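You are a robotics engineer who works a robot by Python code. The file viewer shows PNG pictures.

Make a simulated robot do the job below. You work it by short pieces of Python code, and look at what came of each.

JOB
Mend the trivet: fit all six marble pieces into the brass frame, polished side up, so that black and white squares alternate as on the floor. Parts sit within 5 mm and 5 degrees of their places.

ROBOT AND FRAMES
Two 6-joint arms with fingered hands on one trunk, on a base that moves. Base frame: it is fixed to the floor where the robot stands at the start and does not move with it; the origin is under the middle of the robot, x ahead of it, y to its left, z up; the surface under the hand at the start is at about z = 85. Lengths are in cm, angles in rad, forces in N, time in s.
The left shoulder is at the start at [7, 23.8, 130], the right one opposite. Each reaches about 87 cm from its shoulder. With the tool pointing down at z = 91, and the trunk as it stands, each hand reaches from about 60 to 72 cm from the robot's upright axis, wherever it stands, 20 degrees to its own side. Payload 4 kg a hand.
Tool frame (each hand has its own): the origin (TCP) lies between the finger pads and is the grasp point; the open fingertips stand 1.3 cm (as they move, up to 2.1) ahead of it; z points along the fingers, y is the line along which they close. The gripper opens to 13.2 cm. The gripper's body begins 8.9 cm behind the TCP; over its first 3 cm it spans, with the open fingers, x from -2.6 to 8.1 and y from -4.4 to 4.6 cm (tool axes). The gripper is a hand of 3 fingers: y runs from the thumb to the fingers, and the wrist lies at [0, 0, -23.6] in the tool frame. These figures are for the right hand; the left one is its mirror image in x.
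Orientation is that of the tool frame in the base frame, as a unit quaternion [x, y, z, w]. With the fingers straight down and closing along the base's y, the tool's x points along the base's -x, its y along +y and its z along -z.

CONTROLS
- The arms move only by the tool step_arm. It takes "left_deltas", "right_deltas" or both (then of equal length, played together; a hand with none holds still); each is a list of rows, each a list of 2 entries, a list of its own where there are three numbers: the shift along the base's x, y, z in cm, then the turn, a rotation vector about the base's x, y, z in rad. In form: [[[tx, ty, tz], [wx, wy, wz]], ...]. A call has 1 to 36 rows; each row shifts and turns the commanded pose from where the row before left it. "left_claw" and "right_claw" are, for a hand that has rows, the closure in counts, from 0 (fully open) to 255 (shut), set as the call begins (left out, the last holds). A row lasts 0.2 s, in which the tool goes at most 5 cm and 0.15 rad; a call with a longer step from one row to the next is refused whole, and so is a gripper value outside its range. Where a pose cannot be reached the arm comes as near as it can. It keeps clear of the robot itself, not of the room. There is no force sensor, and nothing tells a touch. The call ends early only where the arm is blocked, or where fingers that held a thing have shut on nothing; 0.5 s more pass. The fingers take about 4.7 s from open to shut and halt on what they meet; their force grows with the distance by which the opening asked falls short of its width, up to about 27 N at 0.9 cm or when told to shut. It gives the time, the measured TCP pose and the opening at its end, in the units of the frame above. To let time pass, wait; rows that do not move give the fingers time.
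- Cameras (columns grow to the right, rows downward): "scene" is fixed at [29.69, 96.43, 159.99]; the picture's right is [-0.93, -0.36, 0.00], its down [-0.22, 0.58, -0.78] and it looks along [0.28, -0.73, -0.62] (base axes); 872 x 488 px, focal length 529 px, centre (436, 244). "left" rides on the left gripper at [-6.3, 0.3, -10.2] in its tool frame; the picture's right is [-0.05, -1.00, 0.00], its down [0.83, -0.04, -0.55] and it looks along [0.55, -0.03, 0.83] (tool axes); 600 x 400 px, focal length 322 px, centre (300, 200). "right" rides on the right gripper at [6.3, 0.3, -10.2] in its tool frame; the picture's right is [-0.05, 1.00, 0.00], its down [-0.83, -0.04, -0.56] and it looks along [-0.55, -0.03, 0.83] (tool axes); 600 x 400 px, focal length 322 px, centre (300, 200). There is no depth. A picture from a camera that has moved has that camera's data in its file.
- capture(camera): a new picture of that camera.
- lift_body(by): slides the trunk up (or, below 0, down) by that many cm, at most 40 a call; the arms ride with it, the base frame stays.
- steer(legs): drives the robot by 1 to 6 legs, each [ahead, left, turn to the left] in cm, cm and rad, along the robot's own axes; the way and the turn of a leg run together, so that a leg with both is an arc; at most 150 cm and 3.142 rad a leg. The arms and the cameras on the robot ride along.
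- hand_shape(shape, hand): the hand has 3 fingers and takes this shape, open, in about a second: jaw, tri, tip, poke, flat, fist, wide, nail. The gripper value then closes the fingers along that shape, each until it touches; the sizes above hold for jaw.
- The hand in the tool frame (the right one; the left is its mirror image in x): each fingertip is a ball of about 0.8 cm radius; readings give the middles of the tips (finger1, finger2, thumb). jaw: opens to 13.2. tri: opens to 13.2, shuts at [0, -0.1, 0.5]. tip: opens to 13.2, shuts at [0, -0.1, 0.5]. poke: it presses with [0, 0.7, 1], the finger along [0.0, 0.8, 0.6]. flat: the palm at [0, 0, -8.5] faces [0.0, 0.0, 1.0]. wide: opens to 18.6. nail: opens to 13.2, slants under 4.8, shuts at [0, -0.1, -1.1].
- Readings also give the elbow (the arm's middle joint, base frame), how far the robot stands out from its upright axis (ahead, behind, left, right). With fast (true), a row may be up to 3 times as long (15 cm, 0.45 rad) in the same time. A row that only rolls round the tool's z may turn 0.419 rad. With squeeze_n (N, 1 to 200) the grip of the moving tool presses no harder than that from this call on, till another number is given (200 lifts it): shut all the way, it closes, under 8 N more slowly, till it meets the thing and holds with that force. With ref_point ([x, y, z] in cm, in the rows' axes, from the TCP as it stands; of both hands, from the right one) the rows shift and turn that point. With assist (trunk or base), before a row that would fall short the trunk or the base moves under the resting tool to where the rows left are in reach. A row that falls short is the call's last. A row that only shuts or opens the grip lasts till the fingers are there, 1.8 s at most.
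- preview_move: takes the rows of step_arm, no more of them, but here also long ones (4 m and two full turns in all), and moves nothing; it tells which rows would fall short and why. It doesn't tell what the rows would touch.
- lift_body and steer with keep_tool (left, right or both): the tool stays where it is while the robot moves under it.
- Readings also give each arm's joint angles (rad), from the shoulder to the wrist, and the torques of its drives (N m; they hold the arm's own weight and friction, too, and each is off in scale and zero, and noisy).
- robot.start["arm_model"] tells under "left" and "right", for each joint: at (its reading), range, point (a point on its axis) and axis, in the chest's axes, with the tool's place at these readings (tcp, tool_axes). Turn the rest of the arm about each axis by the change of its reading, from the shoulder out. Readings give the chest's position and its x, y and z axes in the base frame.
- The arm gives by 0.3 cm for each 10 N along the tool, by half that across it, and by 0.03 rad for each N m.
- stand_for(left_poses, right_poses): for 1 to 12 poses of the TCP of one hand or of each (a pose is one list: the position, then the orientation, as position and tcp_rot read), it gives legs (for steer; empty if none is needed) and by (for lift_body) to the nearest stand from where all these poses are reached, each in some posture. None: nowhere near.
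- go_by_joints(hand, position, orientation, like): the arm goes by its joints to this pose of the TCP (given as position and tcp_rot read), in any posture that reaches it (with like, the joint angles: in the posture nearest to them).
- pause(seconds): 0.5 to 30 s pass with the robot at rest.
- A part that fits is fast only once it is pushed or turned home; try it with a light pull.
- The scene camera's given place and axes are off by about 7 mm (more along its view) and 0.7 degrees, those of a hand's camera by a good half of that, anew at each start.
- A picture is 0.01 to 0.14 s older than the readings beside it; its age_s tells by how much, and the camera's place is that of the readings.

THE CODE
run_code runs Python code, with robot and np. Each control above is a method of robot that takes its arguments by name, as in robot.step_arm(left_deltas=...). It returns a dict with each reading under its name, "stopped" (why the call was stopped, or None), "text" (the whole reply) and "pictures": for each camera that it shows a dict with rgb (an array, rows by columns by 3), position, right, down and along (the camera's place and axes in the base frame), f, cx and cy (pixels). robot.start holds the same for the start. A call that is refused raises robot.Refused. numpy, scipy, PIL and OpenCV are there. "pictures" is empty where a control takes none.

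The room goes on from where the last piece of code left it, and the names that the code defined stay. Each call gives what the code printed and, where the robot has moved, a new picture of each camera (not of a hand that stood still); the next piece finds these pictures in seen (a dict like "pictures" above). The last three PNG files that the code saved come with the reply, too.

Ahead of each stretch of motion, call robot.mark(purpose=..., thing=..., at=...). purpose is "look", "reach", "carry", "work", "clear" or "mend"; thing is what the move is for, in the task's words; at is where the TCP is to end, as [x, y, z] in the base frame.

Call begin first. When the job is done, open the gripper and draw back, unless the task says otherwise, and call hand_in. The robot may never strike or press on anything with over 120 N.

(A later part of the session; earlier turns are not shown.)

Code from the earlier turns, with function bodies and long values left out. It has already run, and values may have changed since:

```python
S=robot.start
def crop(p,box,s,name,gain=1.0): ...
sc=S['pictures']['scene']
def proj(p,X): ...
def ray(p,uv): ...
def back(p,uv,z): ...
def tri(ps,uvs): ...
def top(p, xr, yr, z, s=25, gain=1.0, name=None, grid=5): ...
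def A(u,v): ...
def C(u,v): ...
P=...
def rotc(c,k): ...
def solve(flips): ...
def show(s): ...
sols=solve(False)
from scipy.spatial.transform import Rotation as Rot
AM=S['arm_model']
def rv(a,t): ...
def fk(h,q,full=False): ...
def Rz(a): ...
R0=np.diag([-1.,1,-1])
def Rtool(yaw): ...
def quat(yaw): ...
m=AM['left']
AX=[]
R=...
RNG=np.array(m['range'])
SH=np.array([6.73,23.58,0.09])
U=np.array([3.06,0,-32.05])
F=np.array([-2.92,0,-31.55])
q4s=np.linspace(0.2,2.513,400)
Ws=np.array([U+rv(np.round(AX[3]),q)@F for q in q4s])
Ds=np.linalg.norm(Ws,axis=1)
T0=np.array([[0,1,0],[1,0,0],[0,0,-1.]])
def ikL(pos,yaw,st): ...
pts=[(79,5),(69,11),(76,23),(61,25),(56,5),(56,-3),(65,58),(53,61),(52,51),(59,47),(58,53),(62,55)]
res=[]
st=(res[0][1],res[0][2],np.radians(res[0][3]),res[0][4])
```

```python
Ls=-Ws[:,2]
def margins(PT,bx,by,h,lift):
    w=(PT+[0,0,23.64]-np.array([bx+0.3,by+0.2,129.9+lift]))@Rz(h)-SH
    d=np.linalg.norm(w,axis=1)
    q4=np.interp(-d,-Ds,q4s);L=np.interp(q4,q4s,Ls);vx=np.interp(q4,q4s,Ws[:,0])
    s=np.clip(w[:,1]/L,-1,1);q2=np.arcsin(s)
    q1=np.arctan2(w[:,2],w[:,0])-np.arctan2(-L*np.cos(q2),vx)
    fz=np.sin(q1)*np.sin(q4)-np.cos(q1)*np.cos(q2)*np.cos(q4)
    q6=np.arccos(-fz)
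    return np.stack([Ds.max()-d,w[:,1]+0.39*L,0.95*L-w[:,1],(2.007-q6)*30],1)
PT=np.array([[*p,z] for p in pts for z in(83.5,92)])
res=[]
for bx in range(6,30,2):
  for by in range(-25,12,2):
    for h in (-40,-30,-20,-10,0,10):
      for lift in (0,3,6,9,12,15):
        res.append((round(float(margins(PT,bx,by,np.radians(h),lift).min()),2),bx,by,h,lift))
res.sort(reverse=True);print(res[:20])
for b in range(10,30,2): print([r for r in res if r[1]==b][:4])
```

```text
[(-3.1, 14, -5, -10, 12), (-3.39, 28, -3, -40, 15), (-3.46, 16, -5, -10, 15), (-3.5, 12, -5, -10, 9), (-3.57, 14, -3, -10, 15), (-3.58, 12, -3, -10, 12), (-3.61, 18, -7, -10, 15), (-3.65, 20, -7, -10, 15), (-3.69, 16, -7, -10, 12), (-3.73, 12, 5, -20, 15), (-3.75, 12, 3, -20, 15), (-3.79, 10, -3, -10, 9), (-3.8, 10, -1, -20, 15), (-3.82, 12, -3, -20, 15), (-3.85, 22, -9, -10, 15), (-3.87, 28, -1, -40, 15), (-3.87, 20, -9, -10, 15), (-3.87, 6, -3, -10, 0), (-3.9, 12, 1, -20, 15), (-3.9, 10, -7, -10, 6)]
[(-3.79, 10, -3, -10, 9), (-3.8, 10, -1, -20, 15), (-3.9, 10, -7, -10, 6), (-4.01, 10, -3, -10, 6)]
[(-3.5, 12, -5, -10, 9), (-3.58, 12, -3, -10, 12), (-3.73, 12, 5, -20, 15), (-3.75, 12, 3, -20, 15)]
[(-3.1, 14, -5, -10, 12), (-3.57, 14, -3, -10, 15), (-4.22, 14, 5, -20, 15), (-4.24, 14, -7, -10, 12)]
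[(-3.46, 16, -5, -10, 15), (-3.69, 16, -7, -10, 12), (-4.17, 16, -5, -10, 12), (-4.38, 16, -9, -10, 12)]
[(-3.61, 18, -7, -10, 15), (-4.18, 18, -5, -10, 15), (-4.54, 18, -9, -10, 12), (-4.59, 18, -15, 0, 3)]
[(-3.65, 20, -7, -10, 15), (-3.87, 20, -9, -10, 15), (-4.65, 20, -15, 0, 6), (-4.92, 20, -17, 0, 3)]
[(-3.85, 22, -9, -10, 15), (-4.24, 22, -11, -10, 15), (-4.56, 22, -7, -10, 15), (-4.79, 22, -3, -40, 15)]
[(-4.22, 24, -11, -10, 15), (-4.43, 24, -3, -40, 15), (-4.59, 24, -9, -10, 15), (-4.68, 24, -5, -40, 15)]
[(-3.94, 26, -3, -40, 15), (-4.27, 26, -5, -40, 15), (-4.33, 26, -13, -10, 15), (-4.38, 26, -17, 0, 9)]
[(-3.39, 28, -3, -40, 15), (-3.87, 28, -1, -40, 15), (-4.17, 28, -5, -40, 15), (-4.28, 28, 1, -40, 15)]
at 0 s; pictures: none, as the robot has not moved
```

```python
import itertools
pick={'L5':(79,5.5),'N5':(69.5,12),'V3':(76,22),'La':(63,25),'Lb':(56,5),'T4':(56,-4.5)}
gl={'L5':(0,-1.3),'N5':(0.5,0),'V3':(0.25,0.25),'La':(1.1,0),'Lb':(0,1.1),'T4':(0,-0.5)}
FC=np.array([58,54.3]);FY=np.radians(17)
stands=[(bx,by,h,l) for bx in range(0,28,2) for by in range(-24,14,2) for h in(-40,-30,-20,-10,0,10) for l in(0,4,8,12,16)]
ST=np.array(stands,float)
def marg_all(p):
    h=np.radians(ST[:,2]);d0=np.array(p)+[0,0,23.64]-np.c_[ST[:,0]+.3,ST[:,1]+.2,129.9+ST[:,3]]
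    w=np.c_[d0[:,0]*np.cos(h)+d0[:,1]*np.sin(h),-d0[:,0]*np.sin(h)+d0[:,1]*np.cos(h),d0[:,2]]-SH
    d=np.linalg.norm(w,axis=1)
    q4=np.interp(-d,-Ds,q4s);L=np.interp(q4,q4s,Ls);vx=np.interp(q4,q4s,Ws[:,0])
    q2=np.arcsin(np.clip(w[:,1]/L,-1,1))
    q1=np.arctan2(w[:,2],w[:,0])-np.arctan2(-L*np.cos(q2),vx)
    q6=np.arccos(-(np.sin(q1)*np.sin(q4)-np.cos(q1)*np.cos(q2)*np.cos(q4)))
    return np.stack([Ds.max()-d,w[:,1]+0.39*L,0.98*L-w[:,1],(2.007-q6)*30],1).min(1)
for si,s in enumerate(sols):
    M={}
    for n in P:
        k,a,b=s[n][:3];g=rotc(gl[n],k)
        pl=FC+(Rz(FY)@np.array([g[0]+a-2,g[1]+b-2,0])*3.3)[:2]
        M[n]=np.min([marg_all([*p,z]) for p in(pick[n],pl) for z in(84,90)],0)
    print('sol',si)
    for grp in [[n] for n in P]+[['L5','N5','V3','La'],['L5','N5','V3','La','Lb'],['Lb','T4'],['L5','N5'],['V3','La'],['V3','La','N5'],['L5','N5','Lb','T4'],list(P)]:
        mm=np.min([M[n] for n in grp],0);o=np.argsort(-mm)[:3]
        print('  ',grp,[(round(float(mm[i]),1),stands[i]) for i in o])
```

```text
sol 0
   ['L5'] [(4.3, (22, -6, 0, 4)), (4.3, (20, -6, 0, 0)), (4.1, (24, -6, 0, 4))]
   ['N5'] [(7.5, (26, -6, 0, 16)), (7.4, (22, -6, 0, 12)), (7.4, (20, -4, 0, 12))]
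   ['V3'] [(5.6, (24, -10, 10, 8)), (5.4, (26, -6, 10, 12)), (5.4, (26, -4, 10, 12))]
   ['La'] [(10.3, (26, -4, 10, 16)), (9.8, (18, 4, 0, 16)), (9.7, (18, 2, 0, 16))]
   ['Lb'] [(6.0, (0, 10, -20, 8)), (5.9, (0, 12, -20, 8)), (5.6, (4, 8, -20, 12))]
   ['T4'] [(3.1, (0, 8, -20, 8)), (3.0, (22, 0, -40, 16)), (2.8, (2, 4, -20, 8))]
   ['L5', 'N5', 'V3', 'La'] [(1.8, (26, -2, 0, 16)), (1.4, (26, -4, 0, 16)), (1.3, (26, 0, 0, 16))]
   ['L5', 'N5', 'V3', 'La', 'Lb'] [(-0.1, (22, -4, -10, 16)), (-0.2, (20, -2, -10, 16)), (-0.3, (26, 0, -40, 16))]
   ['Lb', 'T4'] [(3.1, (0, 8, -20, 8)), (2.8, (2, 4, -20, 8)), (2.6, (4, 10, -30, 16))]
   ['L5', 'N5'] [(3.7, (26, -4, 0, 12)), (3.7, (22, -4, 0, 8)), (3.2, (22, -2, 0, 8))]
   ['V3', 'La'] [(5.4, (26, -6, 10, 12)), (5.4, (26, -4, 10, 12)), (5.3, (26, -8, 10, 12))]
   ['V3', 'La', 'N5'] [(4.2, (26, -10, 10, 12)), (4.1, (24, -12, 10, 8)), (4.0, (24, -6, 0, 16))]
   ['L5', 'N5', 'Lb', 'T4'] [(0.4, (26, -2, -40, 16)), (-0.0, (24, -2, -40, 16)), (-0.3, (26, -4, -40, 16))]
   ['L5', 'N5', 'V3', 'La', 'Lb', 'T4'] [(-0.3, (26, 0, -40, 16)), (-0.4, (26, -2, -40, 16)), (-0.6, (24, -2, -40, 16))]
sol 1
   ['L5'] [(5.1, (26, 2, -40, 16)), (4.8, (24, 2, -40, 16)), (4.4, (26, -2, -40, 12))]
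   ['N5'] [(6.9, (16, 6, -10, 12)), (6.6, (20, 6, -10, 16)), (6.4, (14, 8, -10, 8))]
   ['V3'] [(6.1, (24, 8, 0, 12)), (6.1, (24, -2, 10, 8)), (6.1, (24, -4, 10, 8))]
   ['La'] [(10.2, (20, 10, -10, 16)), (10.2, (18, 10, -10, 16)), (10.1, (20, 8, -10, 16))]
   ['Lb'] [(5.9, (0, 12, -20, 8)), (5.8, (0, 10, -20, 8)), (5.5, (4, 8, -20, 12))]
   ['T4'] [(4.2, (24, -6, -40, 16)), (4.2, (6, 2, -20, 16)), (3.9, (22, -6, -40, 16))]
   ['L5', 'N5', 'V3', 'La'] [(2.3, (26, -4, 0, 16)), (2.3, (26, -6, 0, 16)), (2.0, (22, -6, 0, 12))]
   ['L5', 'N5', 'V3', 'La', 'Lb'] [(1.1, (20, -4, -10, 16)), (0.6, (22, -6, -10, 16)), (0.5, (22, -4, -10, 16))]
   ['Lb', 'T4'] [(3.6, (24, -4, -40, 16)), (3.3, (22, -4, -40, 16)), (3.3, (2, 6, -20, 12))]
   ['L5', 'N5'] [(2.8, (24, -6, 0, 12)), (2.5, (20, -6, 0, 8)), (2.4, (24, -8, 0, 12))]
   ['V3', 'La'] [(6.0, (26, 4, 0, 16)), (5.8, (26, 6, 0, 16)), (5.7, (26, 2, 0, 16))]
   ['V3', 'La', 'N5'] [(4.3, (20, 6, -10, 16)), (4.2, (20, 8, -10, 16)), (4.2, (26, -2, 0, 16))]
   ['L5', 'N5', 'Lb', 'T4'] [(1.7, (24, -2, -40, 16)), (1.4, (22, -2, -40, 16)), (1.3, (24, 0, -40, 16))]
   ['L5', 'N5', 'V3', 'La', 'Lb', 'T4'] [(-0.5, (26, -2, -40, 16)), (-0.6, (14, -2, -20, 16)), (-0.7, (24, -2, -40, 16))]
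sol 2
   ['L5'] [(5.2, (26, -18, 10, 8)), (5.2, (24, -20, 10, 4)), (5.1, (26, -6, -40, 16))]
   ['N5'] [(5.7, (12, 0, 0, 4)), (5.4, (18, -2, 0, 8)), (5.3, (14, 0, 0, 8))]
   ['V3'] [(8.7, (26, 2, 0, 12)), (8.7, (26, 0, 0, 12)), (8.6, (26, -2, 0, 12))]
   ['La'] [(7.9, (20, 12, -10, 16)), (7.3, (16, 12, -10, 12)), (7.1, (22, 12, -10, 16))]
   ['Lb'] [(5.9, (0, 12, -20, 8)), (5.4, (0, 10, -20, 8)), (5.4, (4, 10, -20, 12))]
   ['T4'] [(4.9, (0, 2, -20, 4)), (4.7, (2, 2, -20, 8)), (4.3, (4, 8, -30, 16))]
   ['L5', 'N5', 'V3', 'La'] [(1.8, (26, -2, 0, 16)), (1.4, (22, -4, 0, 12)), (1.3, (26, 0, 0, 16))]
   ['L5', 'N5', 'V3', 'La', 'Lb'] [(-0.2, (20, -2, -10, 16)), (-0.2, (22, -4, -10, 16)), (-0.4, (18, 0, -40, 16))]
   ['Lb', 'T4'] [(3.6, (0, 6, -20, 8)), (3.6, (2, 4, -20, 8)), (3.4, (4, 8, -30, 16))]
   ['L5', 'N5'] [(2.6, (26, -6, 0, 16)), (2.4, (26, 0, -40, 16)), (2.3, (26, -2, -40, 16))]
   ['V3', 'La'] [(6.9, (24, 4, 0, 12)), (6.7, (26, 2, 0, 12)), (6.6, (26, 4, 0, 12))]
   ['V3', 'La', 'N5'] [(3.6, (24, -2, 0, 12)), (3.5, (18, 0, 0, 8)), (3.5, (20, -2, 0, 8))]
   ['L5', 'N5', 'Lb', 'T4'] [(0.8, (26, -4, -40, 16)), (0.4, (24, -4, -40, 16)), (0.4, (26, -2, -40, 16))]
   ['L5', 'N5', 'V3', 'La', 'Lb', 'T4'] [(-0.4, (26, -2, -40, 16)), (-0.6, (24, -2, -40, 16)), (-0.8, (22, -2, -40, 16))]
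sol 3
   ['L5'] [(5.9, (26, -10, 0, 12)), (5.7, (26, -12, 0, 12)), (5.6, (26, -8, 0, 12))]
   ['N5'] [(6.1, (14, -8, 0, 8)), (6.1, (20, -4, 0, 16)), (6.1, (22, -6, 0, 16))]
   ['V3'] [(6.8, (24, 6, 0, 12)), (6.7, (24, 4, 0, 12)), (6.7, (22, 2, 0, 8))]
   ['La'] [(8.1, (14, 6, 0, 12)), (8.0, (14, 8, 0, 12)), (7.7, (12, 8, 0, 12))]
   ['Lb'] [(5.9, (0, 12, -20, 8)), (5.6, (0, 10, -20, 8)), (5.4, (4, 8, -20, 12))]
   ['T4'] [(3.6, (8, 12, -30, 16)), (3.6, (8, 10, -30, 16)), (3.2, (6, 12, -30, 16))]
   ['L5', 'N5', 'V3', 'La'] [(1.6, (26, -2, 0, 16)), (1.3, (26, 0, 0, 16)), (1.1, (22, -2, 0, 12))]
   ['L5', 'N5', 'V3', 'La', 'Lb'] [(-0.3, (16, -2, -10, 12)), (-0.3, (20, -2, -10, 16)), (-0.6, (24, -4, -10, 16))]
   ['Lb', 'T4'] [(2.5, (24, -2, -40, 16)), (2.3, (22, -2, -40, 16)), (2.0, (26, -4, -40, 16))]
   ['L5', 'N5'] [(4.4, (26, -14, 10, 8)), (3.6, (26, -16, 10, 8)), (3.4, (26, -10, 0, 16))]
   ['V3', 'La'] [(4.3, (24, 6, 0, 16)), (4.2, (24, 4, 0, 16)), (4.0, (24, 0, 10, 8))]
   ['V3', 'La', 'N5'] [(2.7, (16, 2, 0, 8)), (2.4, (26, 0, 0, 16)), (2.4, (18, 10, -10, 16))]
   ['L5', 'N5', 'Lb', 'T4'] [(0.5, (26, -6, -40, 16)), (0.3, (26, -4, -40, 16)), (0.1, (24, -4, -40, 16))]
   ['L5', 'N5', 'V3', 'La', 'Lb', 'T4'] [(-0.6, (26, -2, -40, 16)), (-1.1, (24, -2, -40, 16)), (-1.2, (26, 0, -40, 16))]
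at 0 s; pictures: none, as the robot has not moved
```

```python
stands=[(bx,by,h,l) for bx in range(0,25,1) for by in range(-14,14,1) for h in np.arange(-32.5,10,2.5) for l in(8,10,12,14,16)]
ST=np.array(stands,float)
s=sols[3];M={}
gl['V3']=(0.25,0.5)
for n in P:
    k,a,b=s[n][:3];g=rotc(gl[n],k)
    pl=FC+(Rz(FY)@np.array([g[0]+a-2,g[1]+b-2,0])*3.3)[:2];print(n,pl.round(1))
    M[n]=np.min([marg_all([*p,z]) for p in(pick[n],pl) for z in(84,90)],0)
for grp in [['L5','N5','V3','La'],['Lb','T4'],['N5','V3','La'],['L5','Lb'],['L5','Lb','T4']]:
    mm=np.min([M[n] for n in grp],0);o=np.argsort(-mm)[:6]
    print('  ',grp,[(round(float(mm[i]),1),ST[i].tolist()) for i in o])
r=robot.preview_move(right_deltas=[[[-1,-8,-4],[0,0,0]],[[-6,-12,-12],[0,0,0]],[[-14,-12,-14],[0,0,0]]]);print(r['text'])
r=robot.preview_move(right_deltas=[[[-1,-20,0],[0,0,0]],[[-14,-35,-5],[0,0,0]]]);print(r['text'])
crop(sc,(0,0,300,120),4,'a.png',2)
```

```text
L5 [62.1 48.7]
N5 [53.3 52.9]
V3 [62.1 60.7]
La [53.2 59.7]
Lb [57.9 54.6]
T4 [62.7 55.7]
   ['L5', 'N5', 'V3', 'La'] [(2.0, [24.0, -3.0, 2.5, 12.0]), (1.7, [22.0, -4.0, 2.5, 10.0]), (1.7, [24.0, -4.0, 2.5, 12.0]), (1.7, [21.0, -4.0, 2.5, 8.0]), (1.7, [21.0, -3.0, 2.5, 8.0]), (1.7, [24.0, -2.0, 2.5, 12.0])]
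   ['Lb', 'T4'] [(2.7, [3.0, 11.0, -25.0, 12.0]), (2.7, [5.0, 11.0, -25.0, 14.0]), (2.7, [6.0, 12.0, -27.5, 16.0]), (2.7, [1.0, 10.0, -22.5, 8.0]), (2.6, [6.0, 11.0, -27.5, 16.0]), (2.6, [7.0, 12.0, -27.5, 16.0])]
   ['N5', 'V3', 'La'] [(3.4, [20.0, 3.0, -2.5, 14.0]), (3.3, [22.0, 3.0, -2.5, 16.0]), (3.3, [21.0, 4.0, -5.0, 16.0]), (3.3, [21.0, 5.0, -5.0, 16.0]), (3.2, [23.0, 2.0, -2.5, 16.0]), (3.1, [17.0, 1.0, 0.0, 8.0])]
   ['L5', 'Lb'] [(3.3, [23.0, -8.0, -10.0, 16.0]), (3.2, [18.0, -11.0, -5.0, 8.0]), (3.2, [20.0, -9.0, -7.5, 12.0]), (3.2, [20.0, -11.0, -5.0, 10.0]), (3.2, [21.0, -7.0, -12.5, 16.0]), (3.1, [18.0, -10.0, -7.5, 10.0])]
   ['L5', 'Lb', 'T4'] [(0.9, [16.0, -2.0, -22.5, 16.0]), (0.8, [15.0, -2.0, -22.5, 16.0]), (0.8, [15.0, -2.0, -25.0, 16.0]), (0.7, [14.0, -1.0, -25.0, 16.0]), (0.7, [15.0, -1.0, -22.5, 16.0]), (0.7, [14.0, -3.0, -20.0, 14.0])]
right hand would fall short: row 1, 2, 3 (row 1: joint 2, 3 at its end (1 is at the shoulder); short by 8.6 cm and 0.0 rad; the last pose is in reach with the trunk moved by 10.0 cm; with assist the robot looks for a place from which the rows are in reach)
right fingertips at the last pose, as now bent (base frame): [[39.7, -22.9, 96.1], [42.1, -22.9, 96.1], [40.9, -37.8, 96.2]]
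right hand would fall short: row 1, 2 (row 1: joint 2, 3 at its end (1 is at the shoulder); short by 19.1 cm and 0.0 rad; another posture of the arm reaches the last pose; with assist the robot looks for a place from which the rows are in reach)
right fingertips at the last pose, as now bent (base frame): [[45.7, -45.9, 121.1], [48.1, -45.9, 121.1], [46.9, -60.8, 121.2]]
at 0 s; pictures: scene, a.png
```

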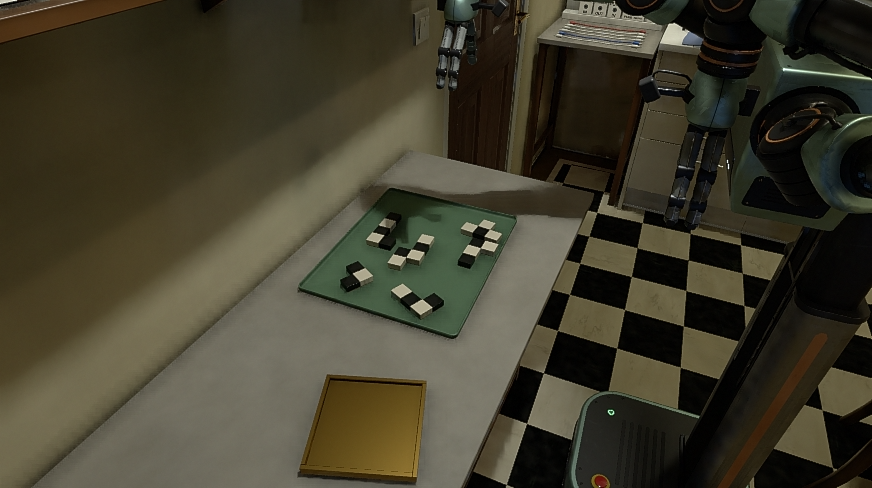

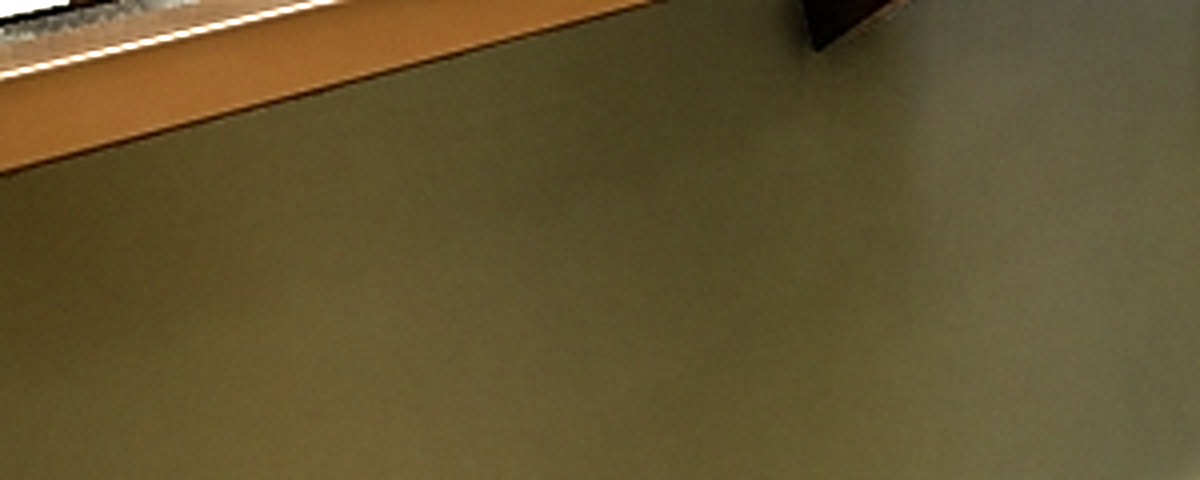

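```python
def brief(r,h='left'):
    e=(Rot.from_quat(r[h+'_tcp_rot'])*Rot.from_matrix(R0).inv()).as_euler('zyx',degrees=True)
    print('t',r['t'],'stop',r['stopped'],'pos',r[h+'_position'],'yaw,ry,rx',e.round(2),'gap',r[h+'_finger_gap'],'q',r[h+'_joint angles'],'\n   tq',r[h+'_joint torques'],'tips',r[h+'_fingertips'],'base',r['robot x, y, heading'],'chest',r['chest position'])
SC0=[robot.capture(camera='scene')['pictures']['scene'] for _ in range(4)]
sc0=dict(SC0[0]);sc0['rgb']=np.mean([p['rgb'] for p in SC0],0).astype(np.uint8)
robot.mark(purpose='reach',thing='marble pieces',at=[21.5,31.2,136.5])
r=robot.lift_body(by=10);brief(r,'right')
robot.mark(purpose='clear',thing='wall, before stepping up to the marble pieces',at=[28,-28,98])
r=robot.go_by_joints(hand='right',position=[28,-28,98],orientation=quat(0),like=[-0.4,0.3,0,2.25,-0.3,-1.85,-1.5]);brief(r,'right');print(r['text'])
qt=ikL([57.5,6,100],np.radians(-93.5),(0,0,0,10));print(np.round(qt,2))
q0=np.array(r['left_joint angles'])
for a in np.linspace(0,1,9):
    p,Rr,pp=fk('left',q0+(qt[0]-q0)*a,True);print((p+[0,0,140]).round(0),(pp[3]+[0,0,140]).round(0))
```

```text
t 1.8 stop None pos [62.07, 2.02, 136.48] yaw,ry,rx [ 0.    0.23 -0.11] gap 13.18 q [1.88, -0.41, 0.0, 0.086, 0.131, -1.937, -1.127] 
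   tq [17.91, 1.39, -0.07, 7.07, 0.02, -0.29, 0.0] tips [[1.19, 7.39, 0.51], [-1.18, 7.41, 0.58], [0.07, -7.42, 0.42]] base [-0.15, -0.18, -0.003] chest [0.28, 0.3, 139.87]
t 7.5 stop None pos [27.99, -27.9, 97.83] yaw,ry,rx [ 0.11  0.11 -0.  ] gap 13.18 q [-0.368, 0.408, 0.0, 2.414, 0.417, -1.983, -1.243] 
   tq [1.01, 2.24, -0.08, 6.48, -0.07, -0.31, -0.06] tips [[1.19, 7.39, 0.51], [-1.18, 7.41, 0.58], [0.07, -7.42, 0.42]] base [-0.15, -0.18, -0.003] chest [0.14, 0.06, 140.02]
t: 7.5
left_position: [21.41, 31.42, 136.53]
left_tcp_rot: [0.001, 1.0, -0.001, -0.001]
left_finger_gap: 13.17
left_shape: jaw
left_fingertips: [[-1.23, 7.39, 0.51], [1.19, 7.45, 0.59], [-0.04, -7.49, 0.44]]
left_joint angles: [0.77, 2.105, 0.0, 2.494, -0.672, 1.7, -0.806]
left_joint torques: [0.78, 6.36, 0.05, -4.46, -0.13, 0.09, -0.08]
left_elbow: [-2.06, 51.27, 153.9]
right_position: [27.99, -27.9, 97.83]
right_tcp_rot: [-0.001, 1.0, 0.0, -0.001]
right_finger_gap: 13.18
right_shape: jaw
right_fingertips: [[1.19, 7.39, 0.51], [-1.18, 7.41, 0.58], [0.07, -7.42, 0.42]]
right_joint angles: [-0.368, 0.408, 0.0, 2.414, 0.417, -1.983, -1.243]
right_joint torques: [1.01, 2.24, -0.08, 6.48, -0.07, -0.31, -0.06]
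right_elbow: [-0.7, -36.79, 111.64]
trunk travel left (down, up): [-84.5, 9.5]
robot x, y, heading: [-0.15, -0.18, -0.003]
stands out: [32.9, 23.5, 59.5, 43.3]
chest position: [0.14, 0.06, 140.02]
chest axes: [[1.0, 0.0, -0.0006], [0.0, 1.0, -0.0003], [0.0006, 0.0003, 1.0]]
[[ 0.63 -0.39  0.    1.19 -0.33 -1.84  0.09]
 [ 0.63 -0.39  0.    1.19  2.81  1.84 -3.06]]
[ 21.  31. 137.] [ -3.  51. 154.]
[ 31.  21. 144.] [  4.  55. 147.]
[ 40.  18. 158.] [ 11.  56. 140.]
[ 48.  27. 168.] [ 17.  53. 133.]
[ 59.  40. 167.] [ 23.  48. 126.]
[ 70.  48. 151.] [ 26.  40. 121.]
[ 76.  44. 128.] [ 28.  31. 117.]
[ 71.  27. 108.] [ 28.  21. 116.]
[ 57.   6. 100.] [ 27.  11. 118.]
at 7 s; pictures: scene, right, left
```

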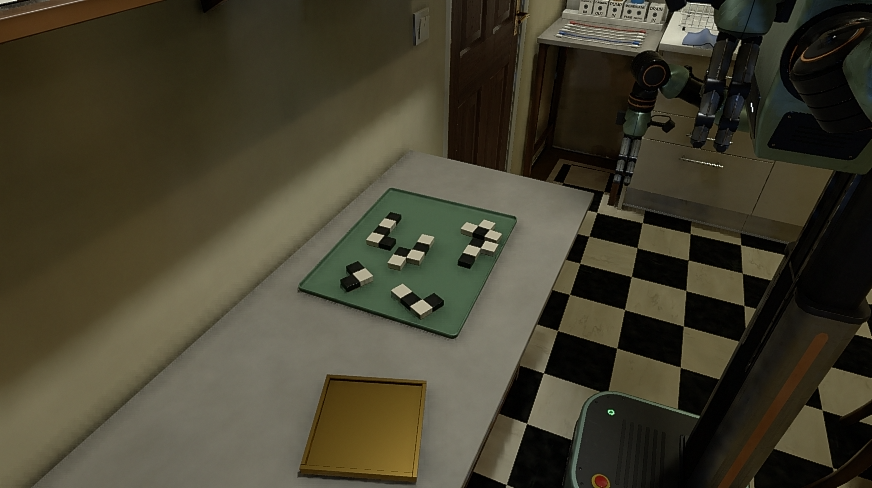

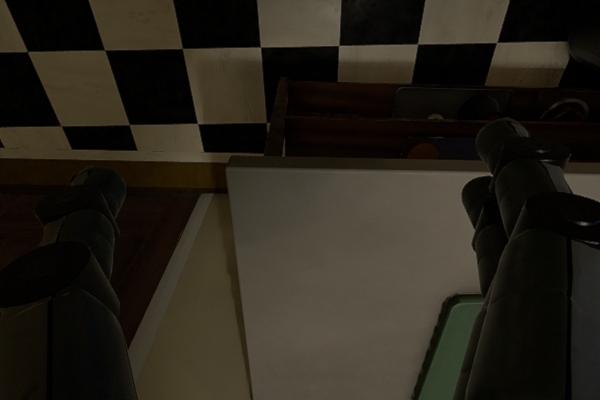

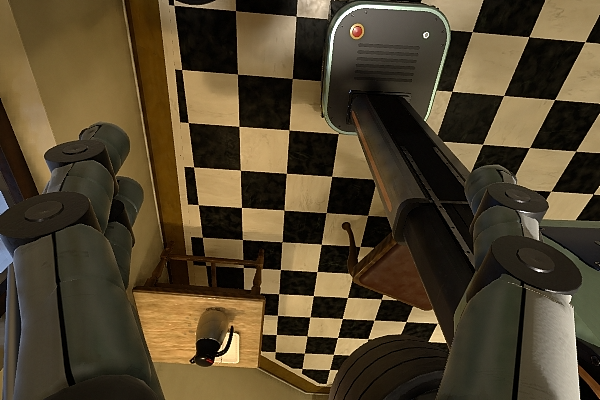

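```python
r2=seen['right']
crop(r2,(200,40,600,200),3,'a.png',4.5)
for uv in [(281,78),(290,81),(560,90),(278,116),(290,118),(560,123)]:
    print(uv,[back(r2,np.array(uv,float),z).round(1)[:2].tolist() for z in(0,10,20,40)])
print(back(r2,np.array([[228,166],[480,172.]]),82.5))
top(r2,(0,100),(-60,70),0,8,4,'b.png',10)
SC1=[robot.capture(camera='scene')['pictures']['scene'] for _ in range(4)]
sc1=dict(SC1[0]);sc1['rgb']=np.mean([p['rgb'] for p in SC1],0).astype(np.uint8)
crop(sc1,(470,170,640,400),4,'c.png',2.5)
```

```text
(281, 78) [[46.1, -34.9], [43.8, -34.2], [41.6, -33.5], [37.1, -32.2]]
(290, 81) [[47.2, -32.1], [44.8, -31.7], [42.5, -31.2], [37.8, -30.4]]
(560, 90) [[54.6, 56.4], [51.6, 48.6], [48.5, 40.9], [42.5, 25.3]]
(278, 116) [[58.5, -37.0], [55.1, -36.1], [51.7, -35.2], [44.9, -33.5]]
(290, 118) [[59.4, -32.9], [55.9, -32.4], [52.5, -31.9], [45.5, -30.9]]
(560, 123) [[66.1, 60.8], [62.0, 52.7], [57.9, 44.5], [49.7, 28.1]]
[[ 34.82125405 -34.68455136  82.5       ]
 [ 36.61086003 -12.04346774  82.5       ]]
at 7 s; pictures: a.png, b.png, c.png
```

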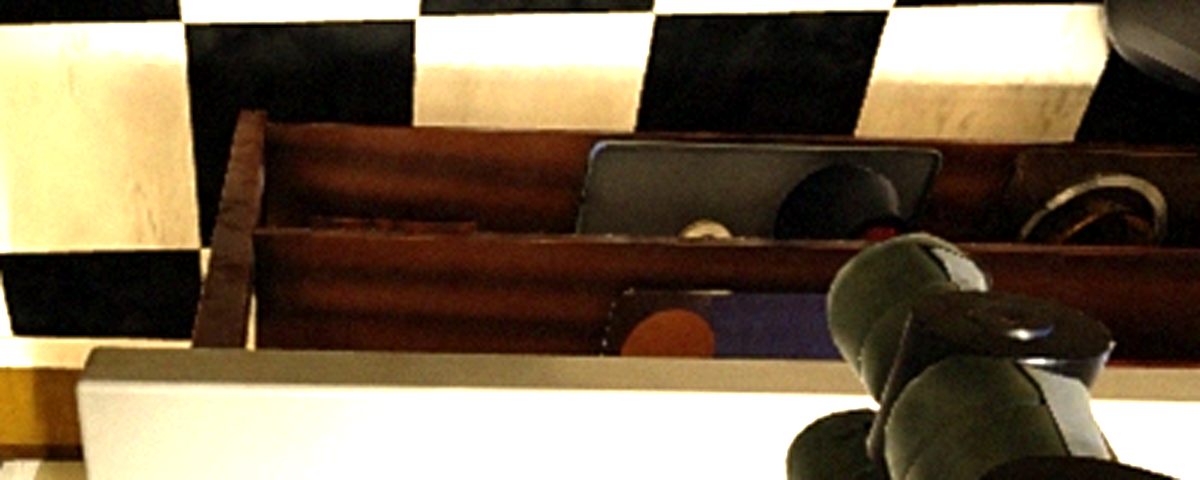

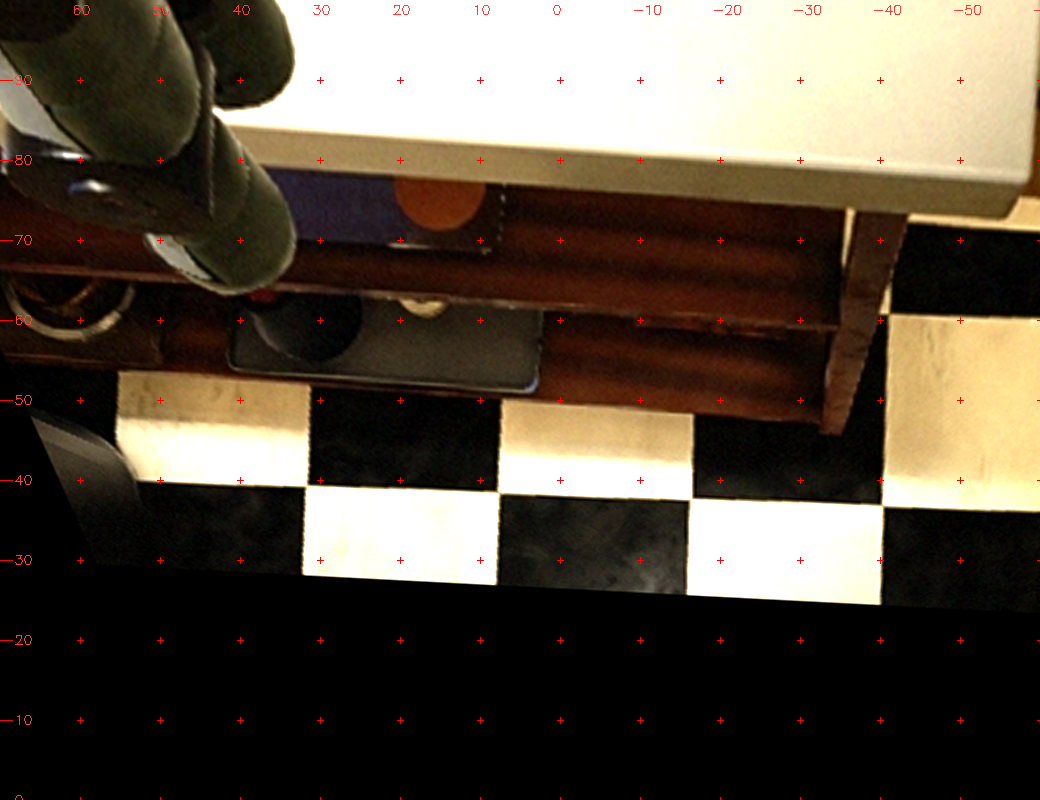

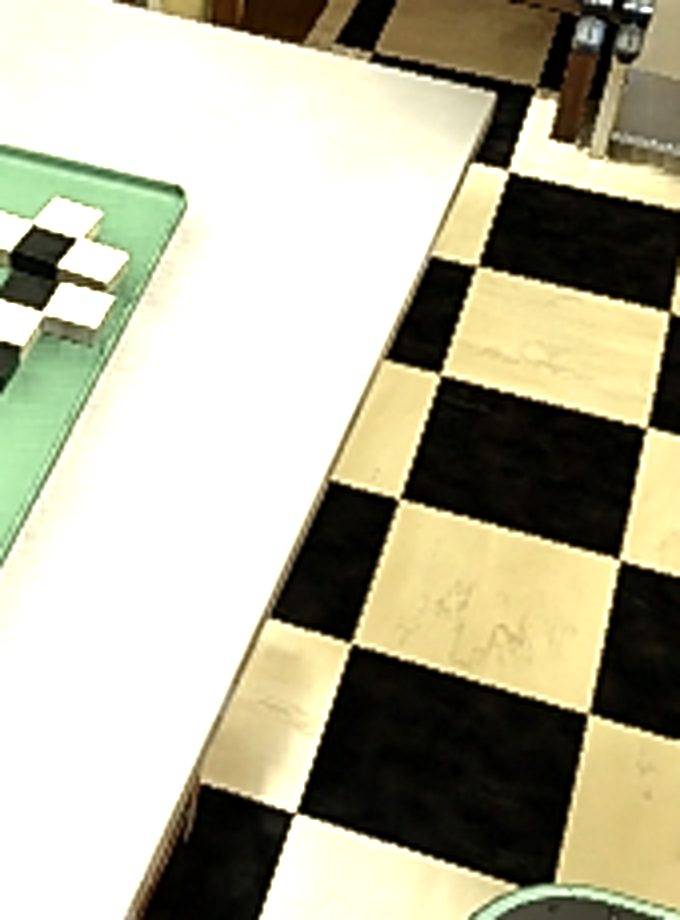

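```python
tp=[58,8,100];ty=np.radians(-92)
qt=ikL(tp,ty,(0,0,0,10));print(np.round(qt,2))
robot.mark(purpose='reach',thing='long L marble piece',at=tp)
try:
    r=robot.go_by_joints(hand='left',position=tp,orientation=quat(ty),like=[float(x) for x in qt[0]]);brief(r)
except robot.Refused as e: print('refused',e)
```

```text
[[ 0.63 -0.35  0.    1.2  -0.29 -1.85  0.09]
 [ 0.63 -0.35  0.    1.2   2.85  1.85 -3.05]]
refused it found no way there; nothing moved
at 7 s; pictures: scene
```

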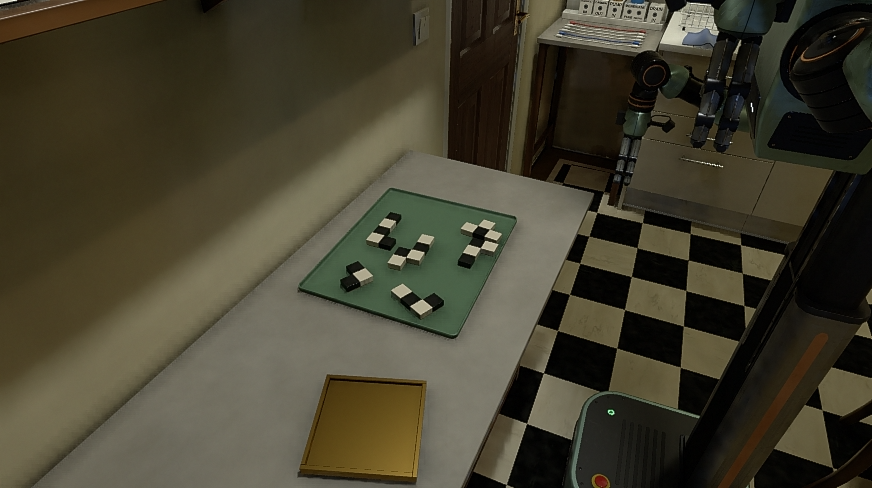

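```python
from scipy.optimize import minimize
q0=np.array(r['left_joint angles']);qe=qt[0]
def leg(qa,qb,n=9):
    o=[fk('left',qa+(qb-qa)*a,True) for a in np.linspace(0,1,n)]
    p=np.array([x[0] for x in o])+[0,0,140];w=np.array([x[2][5] for x in o])+[0,0,140]
    d=p[-1]-p[0];t=np.clip((p-p[0])@d/(d@d),0,1)
    dev=np.linalg.norm(p-p[0]-t[:,None]*d,axis=1).max()
    return p,w,dev,min(p[0,2],p[-1,2])-p[:,2].min()
def cost(x):
    qm=np.insert(x,2,0);c=0
    for qa,qb in((q0,qm),(qm,qe)):
        p,w,dev,sink=leg(qa,qb)
        c+=np.linalg.norm(np.diff(p,axis=0),axis=1).sum()+0.3*np.linalg.norm(np.diff(w,axis=0),axis=1).sum()+8*np.linalg.norm(qb-qa)
        c+=max(0,dev-13)**2+max(0,sink-1)**2+(np.maximum(0,99-p[:,2])**2).sum()+(np.maximum(0,21-p[:,0])**2).sum()+(np.maximum(0,np.minimum(p[:,0]-55,p[:,2]-125))**2).sum()
    return c
rng=np.random.default_rng(0);best=[]
bd=[(RNG[i,0]+.08,RNG[i,1]-.08) for i in(0,1,3,4,5,6)]
for k in range(5):
    x0=np.delete(q0+(qe-q0)*rng.uniform(0.1,0.9,7),2)
    o=minimize(cost,x0,bounds=bd,method='L-BFGS-B',options=dict(maxiter=40));best.append((o.fun,o.x))
    print(round(o.fun,1),o.x.round(2))
qm=np.insert(min(best,key=lambda b:b[0])[1],2,0)
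for qa,qb in((q0,qm),(qm,qe)):
    p,w,dev,sink=leg(qa,qb);print(np.c_[p,w].round(0),dev,sink)
```

```text
168.0 [-0.23 -0.32  1.96 -0.9   0.51 -0.34]
184.0 [-0.28 -0.32  1.99 -2.18  0.2  -0.38]
168.4 [-0.23 -0.32  1.94 -0.92  0.54 -0.55]
168.0 [-0.23 -0.32  1.96 -0.9   0.51 -0.34]
168.0 [-0.23 -0.32  1.96 -0.9   0.51 -0.34]
[[ 21.  31. 137.  21.  31. 160.]
 [ 26.  25. 135.  26.  33. 158.]
 [ 30.  19. 136.  31.  35. 153.]
 [ 33.  14. 137.  35.  36. 147.]
 [ 37.  12. 139.  38.  35. 139.]
 [ 42.  11. 139.  39.  33. 131.]
 [ 47.  12. 137.  39.  29. 123.]
 [ 51.  12. 132.  37.  23. 116.]
 [ 54.  12. 124.  34.  16. 112.]] 13.117660579074032 0.0
[[ 54.  12. 124.  34.  16. 112.]
 [ 60.  15. 120.  38.  15. 112.]
 [ 64.  17. 115.  41.  14. 113.]
 [ 67.  17. 110.  44.  13. 114.]
 [ 68.  16. 105.  47.  12. 115.]
 [ 68.  14. 101.  50.  11. 117.]
 [ 66.  12.  99.  53.  10. 119.]
 [ 62.  10.  98.  55.   9. 121.]
 [ 58.   8. 100.  58.   8. 124.]] 13.48438190176406 1.5995740096133346
at 7 s; pictures: none, as the robot has not moved
```

```python
pm,Rm=fk('left',qm);pm=pm+[0.2,0.1,140]
robot.mark(purpose='reach',thing='long L marble piece',at=tp)
r=robot.go_by_joints(hand='left',position=pm.tolist(),orientation=Rot.from_matrix(Rm).as_quat().tolist(),like=qm.tolist());brief(r)
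if r['stopped'] is None:
    r=robot.go_by_joints(hand='left',position=tp,orientation=quat(ty),like=qe.tolist());brief(r)
```

```text
Traceback (most recent call last):
  File "code13", line 4, in <module>
    r=robot.go_by_joints(hand='left',position=pm.tolist(),orientation=Rot.from_matrix(Rm).as_quat().tolist(),like=qm.tolist());brief(r)
Refused: it found no way there; nothing moved
at 7 s; pictures: scene
```

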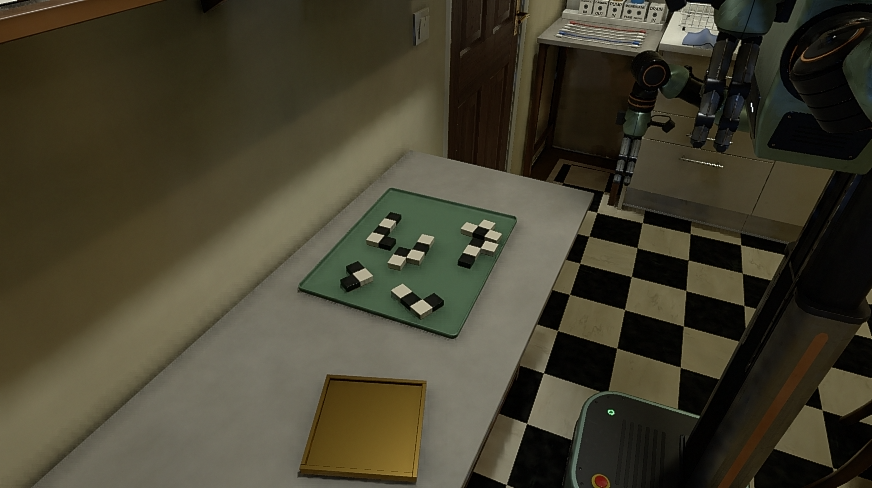

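```python
tp=[58,10,100];qe=ikL(tp,ty,(0,0,0,10))[0];print(qe.round(2))
bd[1]=(0.15,2.4)
o=minimize(cost,np.array([-0.1,0.15,1.96,-0.9,0.51,-0.34]),bounds=bd,method='L-BFGS-B',options=dict(maxiter=60))
qm=np.insert(o.x,2,0);print(o.fun,qm.round(2))
for qa,qb in((q0,qm),(qm,qe)):
    p,w,dev,sink=leg(qa,qb);print(np.c_[p,w].round(0),dev,sink)
pm,Rm=fk('left',qm);pm=pm+[0.2,0.1,140]
print(robot.stand_for(left_poses=[pm.tolist()+Rot.from_matrix(Rm).as_quat().tolist()])['text'])
for p in [tp,[58,8,100],[57,9,85],[50,12,85],[45,15,85],[45,22,85],[40,28,85],[35,62,85],[43,63,85]]:
    print(p,robot.stand_for(left_poses=[list(p)+quat(ty)])['text'],margins(np.array([p]),0,0,0,10).round(1))
```

```text
[ 0.62 -0.31  0.    1.24 -0.26 -1.87  0.07]
191.30436814203085 [-0.47  0.15  0.    2.17 -0.13  0.89 -0.42]
[[ 21.  31. 137.  21.  31. 160.]
 [ 23.  25. 135.  26.  33. 157.]
 [ 23.  20. 135.  30.  34. 152.]
 [ 24.  16. 136.  33.  35. 146.]
 [ 25.  13. 138.  35.  35. 139.]
 [ 28.  13. 139.  35.  34. 131.]
 [ 32.  14. 139.  34.  32. 124.]
 [ 36.  17. 136.  31.  30. 117.]
 [ 39.  20. 131.  27.  26. 111.]] 13.682225649348702 0.0
[[ 39.  20. 131.  27.  26. 111.]
 [ 49.  22. 125.  31.  25. 111.]
 [ 57.  23. 119.  35.  24. 110.]
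 [ 63.  24. 112.  39.  23. 111.]
 [ 66.  23. 106.  44.  21. 112.]
 [ 67.  20. 101.  48.  19. 114.]
 [ 66.  17.  98.  52.  16. 117.]
 [ 62.  13.  97.  55.  13. 120.]
 [ 58.  10. 100.  58.  10. 124.]] 15.939928540867484 2.6722874451979948
legs: []
by: 0.0
[58, 10, 100] legs: [[0.0, 0.0, -0.524]]
by: 0.0 [[ 8.6  3.8 56.6  4. ]]
[58, 8, 100] legs: [[0.0, 0.0, -0.262]]
by: 0.0 [[ 8.1  2.2 59.6  4.6]]
[57, 9, 85] legs: [[0.0, 0.0, -0.262]]
by: -10.0 [[ 3.1  7.  67.9 17.5]]
[50, 12, 85] legs: [[0.0, 0.0, -0.262]]
by: 0.0 [[ 9.4  5.3 53.3 12.8]]
[45, 15, 85] legs: [[0.0, -7.5, 0.0]]
by: 0.0 [[13.9  5.4 43.2 11.1]]
[45, 22, 85] legs: []
by: 0.0 [[14.6 11.9 35.1 10.1]]
[40, 28, 85] legs: []
by: 0.0 [[18.2 15.8 24.1  9.9]]
[35, 62, 85] legs: [[7.5, 7.5, 0.0]]
by: 0.0 [[ 7.1 56.9  7.3 23.1]]
[43, 63, 85] legs: [[7.5, 7.5, 0.0]]
by: -10.0 [[ 2.1 61.8 15.9 21.3]]
at 7 s; pictures: scene
```

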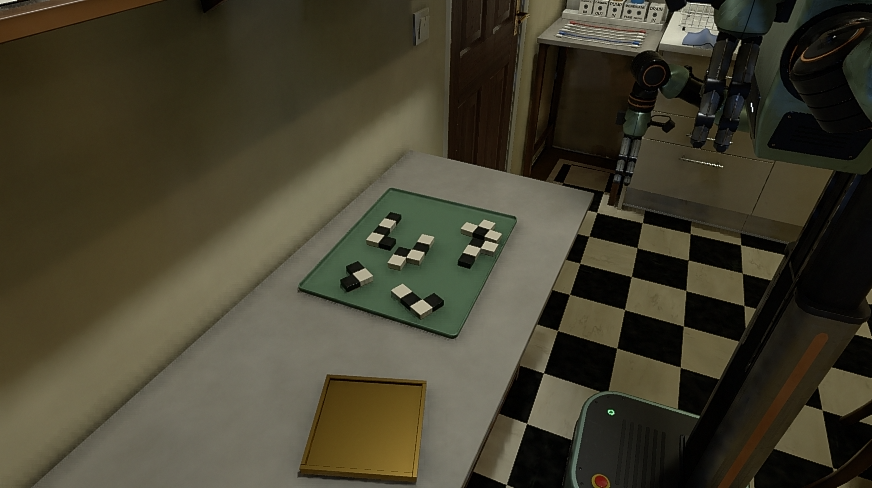

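```python
tp=[58,16,100];qe=ikL(tp,ty,(0,0,0,10))[0];print(qe.round(2))
def cost(x):
    qm=np.insert(x,2,0);c=0
    for qa,qb in((q0,qm),(qm,qe)):
        p,w,dev,sink=leg(qa,qb)
        c+=np.linalg.norm(np.diff(p,axis=0),axis=1).sum()+0.3*np.linalg.norm(np.diff(w,axis=0),axis=1).sum()+8*np.linalg.norm(qb-qa)
        c+=max(0,dev-14)**2+max(0,sink-1)**2+(np.maximum(0,98-p[:,2])**2).sum()+(np.maximum(0,np.minimum(29-p[:,0],26-p[:,1]))**2).sum()+(np.maximum(0,np.minimum(p[:,0]-55,p[:,2]-125))**2).sum()
    return c
o=minimize(cost,np.array([-0.1,0.15,1.96,-0.9,0.51,-0.34]),bounds=bd,method='L-BFGS-B',options=dict(maxiter=60))
qm=np.insert(o.x,2,0);print(o.fun,qm.round(2))
ok=True
for qa,qb in((q0,qm),(qm,qe)):
    p,w,dev,sink=leg(qa,qb);print(np.c_[p,w].round(0),dev,sink);ok&=dev<18.5 and p[:,2].min()>95
pm,Rm=fk('left',qm);pm=pm+[0.2,0.1,140]
if ok:
  robot.mark(purpose='reach',thing='long L marble piece',at=tp)
  r=robot.go_by_joints(hand='left',position=pm.tolist(),orientation=Rot.from_matrix(Rm).as_quat().tolist(),like=qm.tolist());brief(r)
  if r['stopped'] is None:
    r=robot.go_by_joints(hand='left',position=tp,orientation=quat(ty),like=qe.tolist());brief(r)
```

```text
[ 0.6  -0.18  0.    1.31 -0.16 -1.91  0.01]
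172.83533893967353 [-0.3   0.15  0.    1.98 -0.52  0.57 -0.37]
[[ 21.  31. 137.  21.  31. 160.]
 [ 25.  25. 136.  26.  33. 158.]
 [ 28.  20. 136.  30.  35. 154.]
 [ 31.  16. 137.  34.  37. 148.]
 [ 35.  14. 138.  37.  37. 141.]
 [ 39.  13. 138.  38.  36. 133.]
 [ 44.  15. 135.  38.  35. 124.]
 [ 48.  16. 130.  36.  31. 116.]
 [ 50.  18. 121.  32.  27. 109.]] 14.209529415673165 0.0
[[ 50.  18. 121.  32.  27. 109.]
 [ 57.  22. 118.  35.  26. 110.]
 [ 62.  26. 113.  39.  25. 110.]
 [ 66.  28. 108.  42.  24. 111.]
 [ 67.  28. 104.  46.  23. 113.]
 [ 67.  26. 100.  49.  22. 115.]
 [ 65.  23.  98.  52.  20. 118.]
 [ 62.  20.  98.  55.  18. 120.]
 [ 58.  16. 100.  58.  16. 124.]] 15.541301300447254 2.2966665483924373
Traceback (most recent call last):
  File "code15", line 18, in <module>
    r=robot.go_by_joints(hand='left',position=pm.tolist(),orientation=Rot.from_matrix(Rm).as_quat().tolist(),like=qm.tolist());brief(r)
Refused: it found no way there; nothing moved
at 7 s; pictures: scene
```

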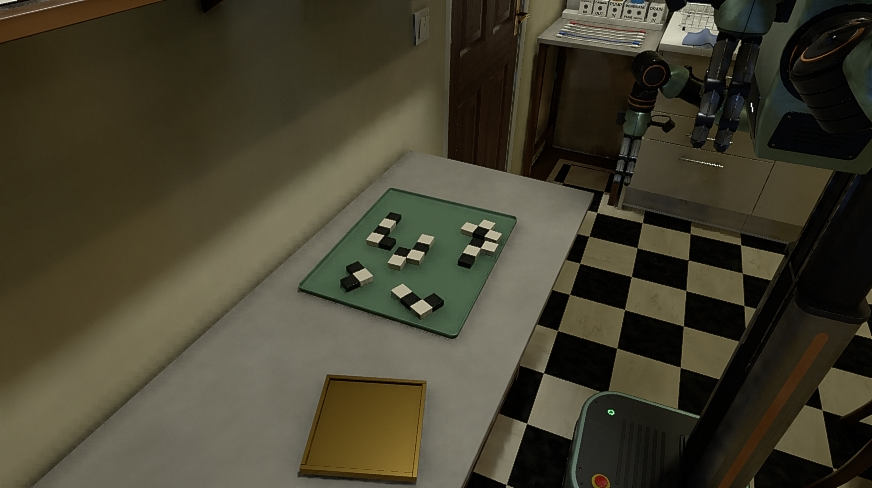

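```python
def jrows(qs):
    o=[fk('left',q) for q in qs]
    return [[(b[0]-a[0]).tolist(),Rot.from_matrix(b[1]@a[1].T).as_rotvec().tolist()] for a,b in zip(o[:-1],o[1:])]
qs=[q0+(qm-q0)*a for a in np.linspace(0,1,19)]+[qm+(qe-qm)*a for a in np.linspace(0,1,19)[1:]]
rows=jrows(qs);print(np.round(np.linalg.norm(rows,axis=2).max(0),2))
print(robot.preview_move(left_deltas=rows)['text'])
print(robot.preview_move(left_deltas=rows[:18])['text'])
for n in (2,4,6,8,12): print(n,qs[n].round(2),robot.preview_move(left_deltas=rows[:n])['text'])
print(robot.preview_move(left_deltas=[[[36.6,-15.4,-36.5],[0,0,ty]]])['text'])
```

```text
[4.17 0.21]
every row is in reach
left fingertips at the last pose, as now bent (base frame): [[65.4, 14.6, 99.5], [65.4, 17.0, 99.5], [50.5, 16.3, 99.6]]
every row is in reach
left fingertips at the last pose, as now bent (base frame): [[46.7, 11.8, 123.1], [46.1, 13.1, 125.0], [55.1, 23.5, 119.0]]
2 [ 0.65  1.89  0.    2.44 -0.66  1.57 -0.76] every row is in reach
left fingertips at the last pose, as now bent (base frame): [[26.2, 33.1, 132.8], [23.8, 33.2, 132.9], [24.4, 19.0, 137.4]]
4 [ 0.53  1.67  0.    2.38 -0.64  1.45 -0.71] every row is in reach
left fingertips at the last pose, as now bent (base frame): [[28.6, 27.1, 130.7], [26.2, 27.2, 130.9], [27.4, 15.0, 139.5]]
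6 [ 0.41  1.45  0.    2.32 -0.62  1.32 -0.66] every row is in reach
left fingertips at the last pose, as now bent (base frame): [[30.3, 21.3, 129.9], [28.0, 21.4, 130.3], [30.8, 12.6, 142.0]]
8 [ 0.29  1.24  0.    2.27 -0.61  1.2  -0.61] every row is in reach
left fingertips at the last pose, as now bent (base frame): [[32.1, 16.4, 130.2], [29.8, 16.5, 130.9], [35.1, 12.0, 144.1]]
12 [ 0.06  0.8   0.    2.15 -0.57  0.95 -0.52] every row is in reach
left fingertips at the last pose, as now bent (base frame): [[37.2, 11.0, 131.3], [35.4, 11.3, 132.8], [45.8, 15.7, 142.6]]
left hand would fall short: row 1 (row 1: joint 2, 3 at its end (1 is at the shoulder); short by 43.7 cm and 1.292 rad; another posture of the arm reaches the last pose; with assist the robot looks for a place from which the rows are in reach)
left fingertips at the last pose, as now bent (base frame): [[65.4, 14.4, 99.6], [65.5, 16.8, 99.6], [50.5, 16.1, 99.7]]
at 7 s; pictures: scene
```

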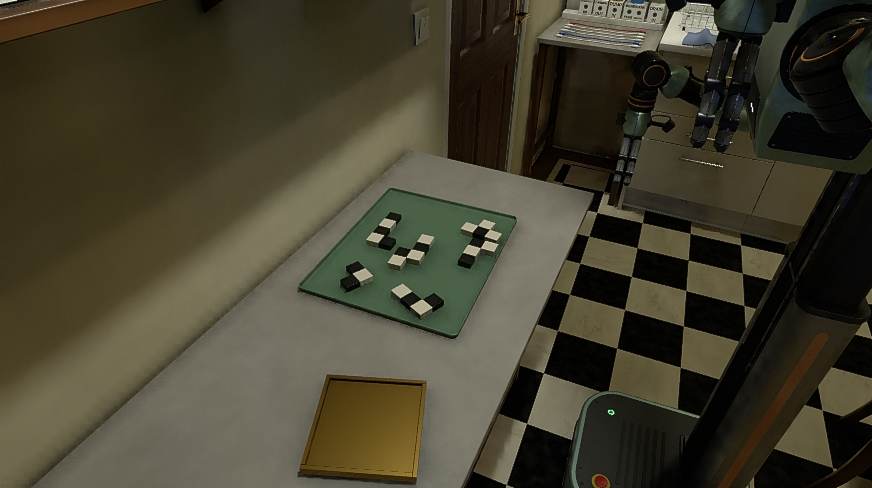

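```python
def bez(x,n):
    a=np.insert(x[:6],2,0);b=np.insert(x[6:],2,0);t=np.linspace(0,1,n)[:,None]
    return (1-t)**3*q0+3*t*(1-t)**2*a+3*t*t*(1-t)*b+t**3*qe
def cost2(x):
    Q=bez(x,13);o=[fk('left',q) for q in Q];p=np.array([a[0] for a in o])+[0,0,140]
    c=(np.diff(p,axis=0)**2).sum()+sum(((a[1]-b[1])**2).sum() for a,b in zip(o[:-1],o[1:]))*200+(np.diff(Q,axis=0)**2).sum()*200
    c+=5*((np.maximum(0,100-p[:,2])**2).sum()+(np.maximum(0,np.minimum(32-p[:,0],28-p[:,1]))**2).sum()+(np.maximum(0,np.minimum(p[:,0]-52,p[:,2]-120))**2).sum())
    c+=5000*((np.maximum(0,Q[1:,3]-2.47)**2).sum()+(np.maximum(0,np.minimum(0.05-Q[:,1],0.45-Q[:,0]))**2).sum())
    return c
o=minimize(cost2,np.r_[np.delete((q0+2*qm)/3,2),np.delete((qe+2*qm)/3,2)],method='L-BFGS-B',options=dict(maxiter=60))
Q=bez(o.x,37);rows=jrows(Q);print(np.round(np.linalg.norm(rows,axis=2).max(0),3),np.round(np.linalg.norm(rows,axis=2).sum(0),2))
for q in Q[::3]:
    f=fk('left',q,True);print(q.round(2),(f[0]+[0,0,140]).round(0),(f[2][5]+[0,0,140]).round(0),(f[2][3]+[0,0,140]).round(0))
print(robot.preview_move(left_deltas=rows)['text'])
```

```text
[2.761 0.175] [67.63  5.33]
[ 0.77  2.1   0.    2.49 -0.67  1.7  -0.81] [ 21.  31. 137.] [ 21.  31. 160.] [ -3.  51. 154.]
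[ 0.35  2.04  0.    2.24 -0.58  1.52 -0.7 ] [ 28.  28. 135.] [ 32.  37. 157.] [  5.  52. 155.]
[ 0.03  1.92  0.    2.1  -0.46  1.28 -0.64] [ 34.  25. 131.] [ 38.  41. 148.] [  9.  54. 151.]
[-0.19  1.76  0.    2.05 -0.32  0.99 -0.61] [ 40.  22. 127.] [ 39.  43. 138.] [ 11.  55. 145.]
[-0.33  1.55  0.    2.07 -0.17  0.67 -0.59] [ 45.  22. 124.] [ 37.  43. 129.] [  9.  56. 139.]
[-0.39  1.32  0.    2.12 -0.03  0.32 -0.59] [ 50.  23. 122.] [ 34.  41. 124.] [  7.  55. 132.]
[-0.38  1.08  0.    2.19  0.09 -0.05 -0.58] [ 53.  27. 120.] [ 32.  38. 122.] [  4.  52. 125.]
[-0.31  0.82  0.    2.24  0.19 -0.42 -0.56] [ 54.  29. 117.] [ 32.  35. 122.] [  3.  47. 118.]
[-0.19  0.58  0.    2.24  0.25 -0.78 -0.53] [ 55.  29. 114.] [ 33.  32. 122.] [  5.  41. 113.]
[-0.03  0.34  0.    2.18  0.25 -1.12 -0.46] [ 57.  28. 111.] [ 37.  29. 124.] [  9.  34. 110.]
[ 0.16  0.13  0.    2.02  0.19 -1.43 -0.36] [ 58.  24. 108.] [ 42.  26. 125.] [ 15.  28. 109.]
[ 0.38 -0.05  0.    1.74  0.06 -1.7  -0.2 ] [ 59.  20. 104.] [ 50.  22. 125.] [ 21.  22. 111.]
[ 0.6  -0.18  0.    1.31 -0.16 -1.91  0.01] [ 58.  16. 100.] [ 58.  16. 124.] [ 27.  18. 116.]
every row is in reach
left fingertips at the last pose, as now bent (base frame): [[65.4, 14.5, 99.5], [65.5, 16.9, 99.5], [50.5, 16.3, 99.6]]
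at 7 s; pictures: scene
```

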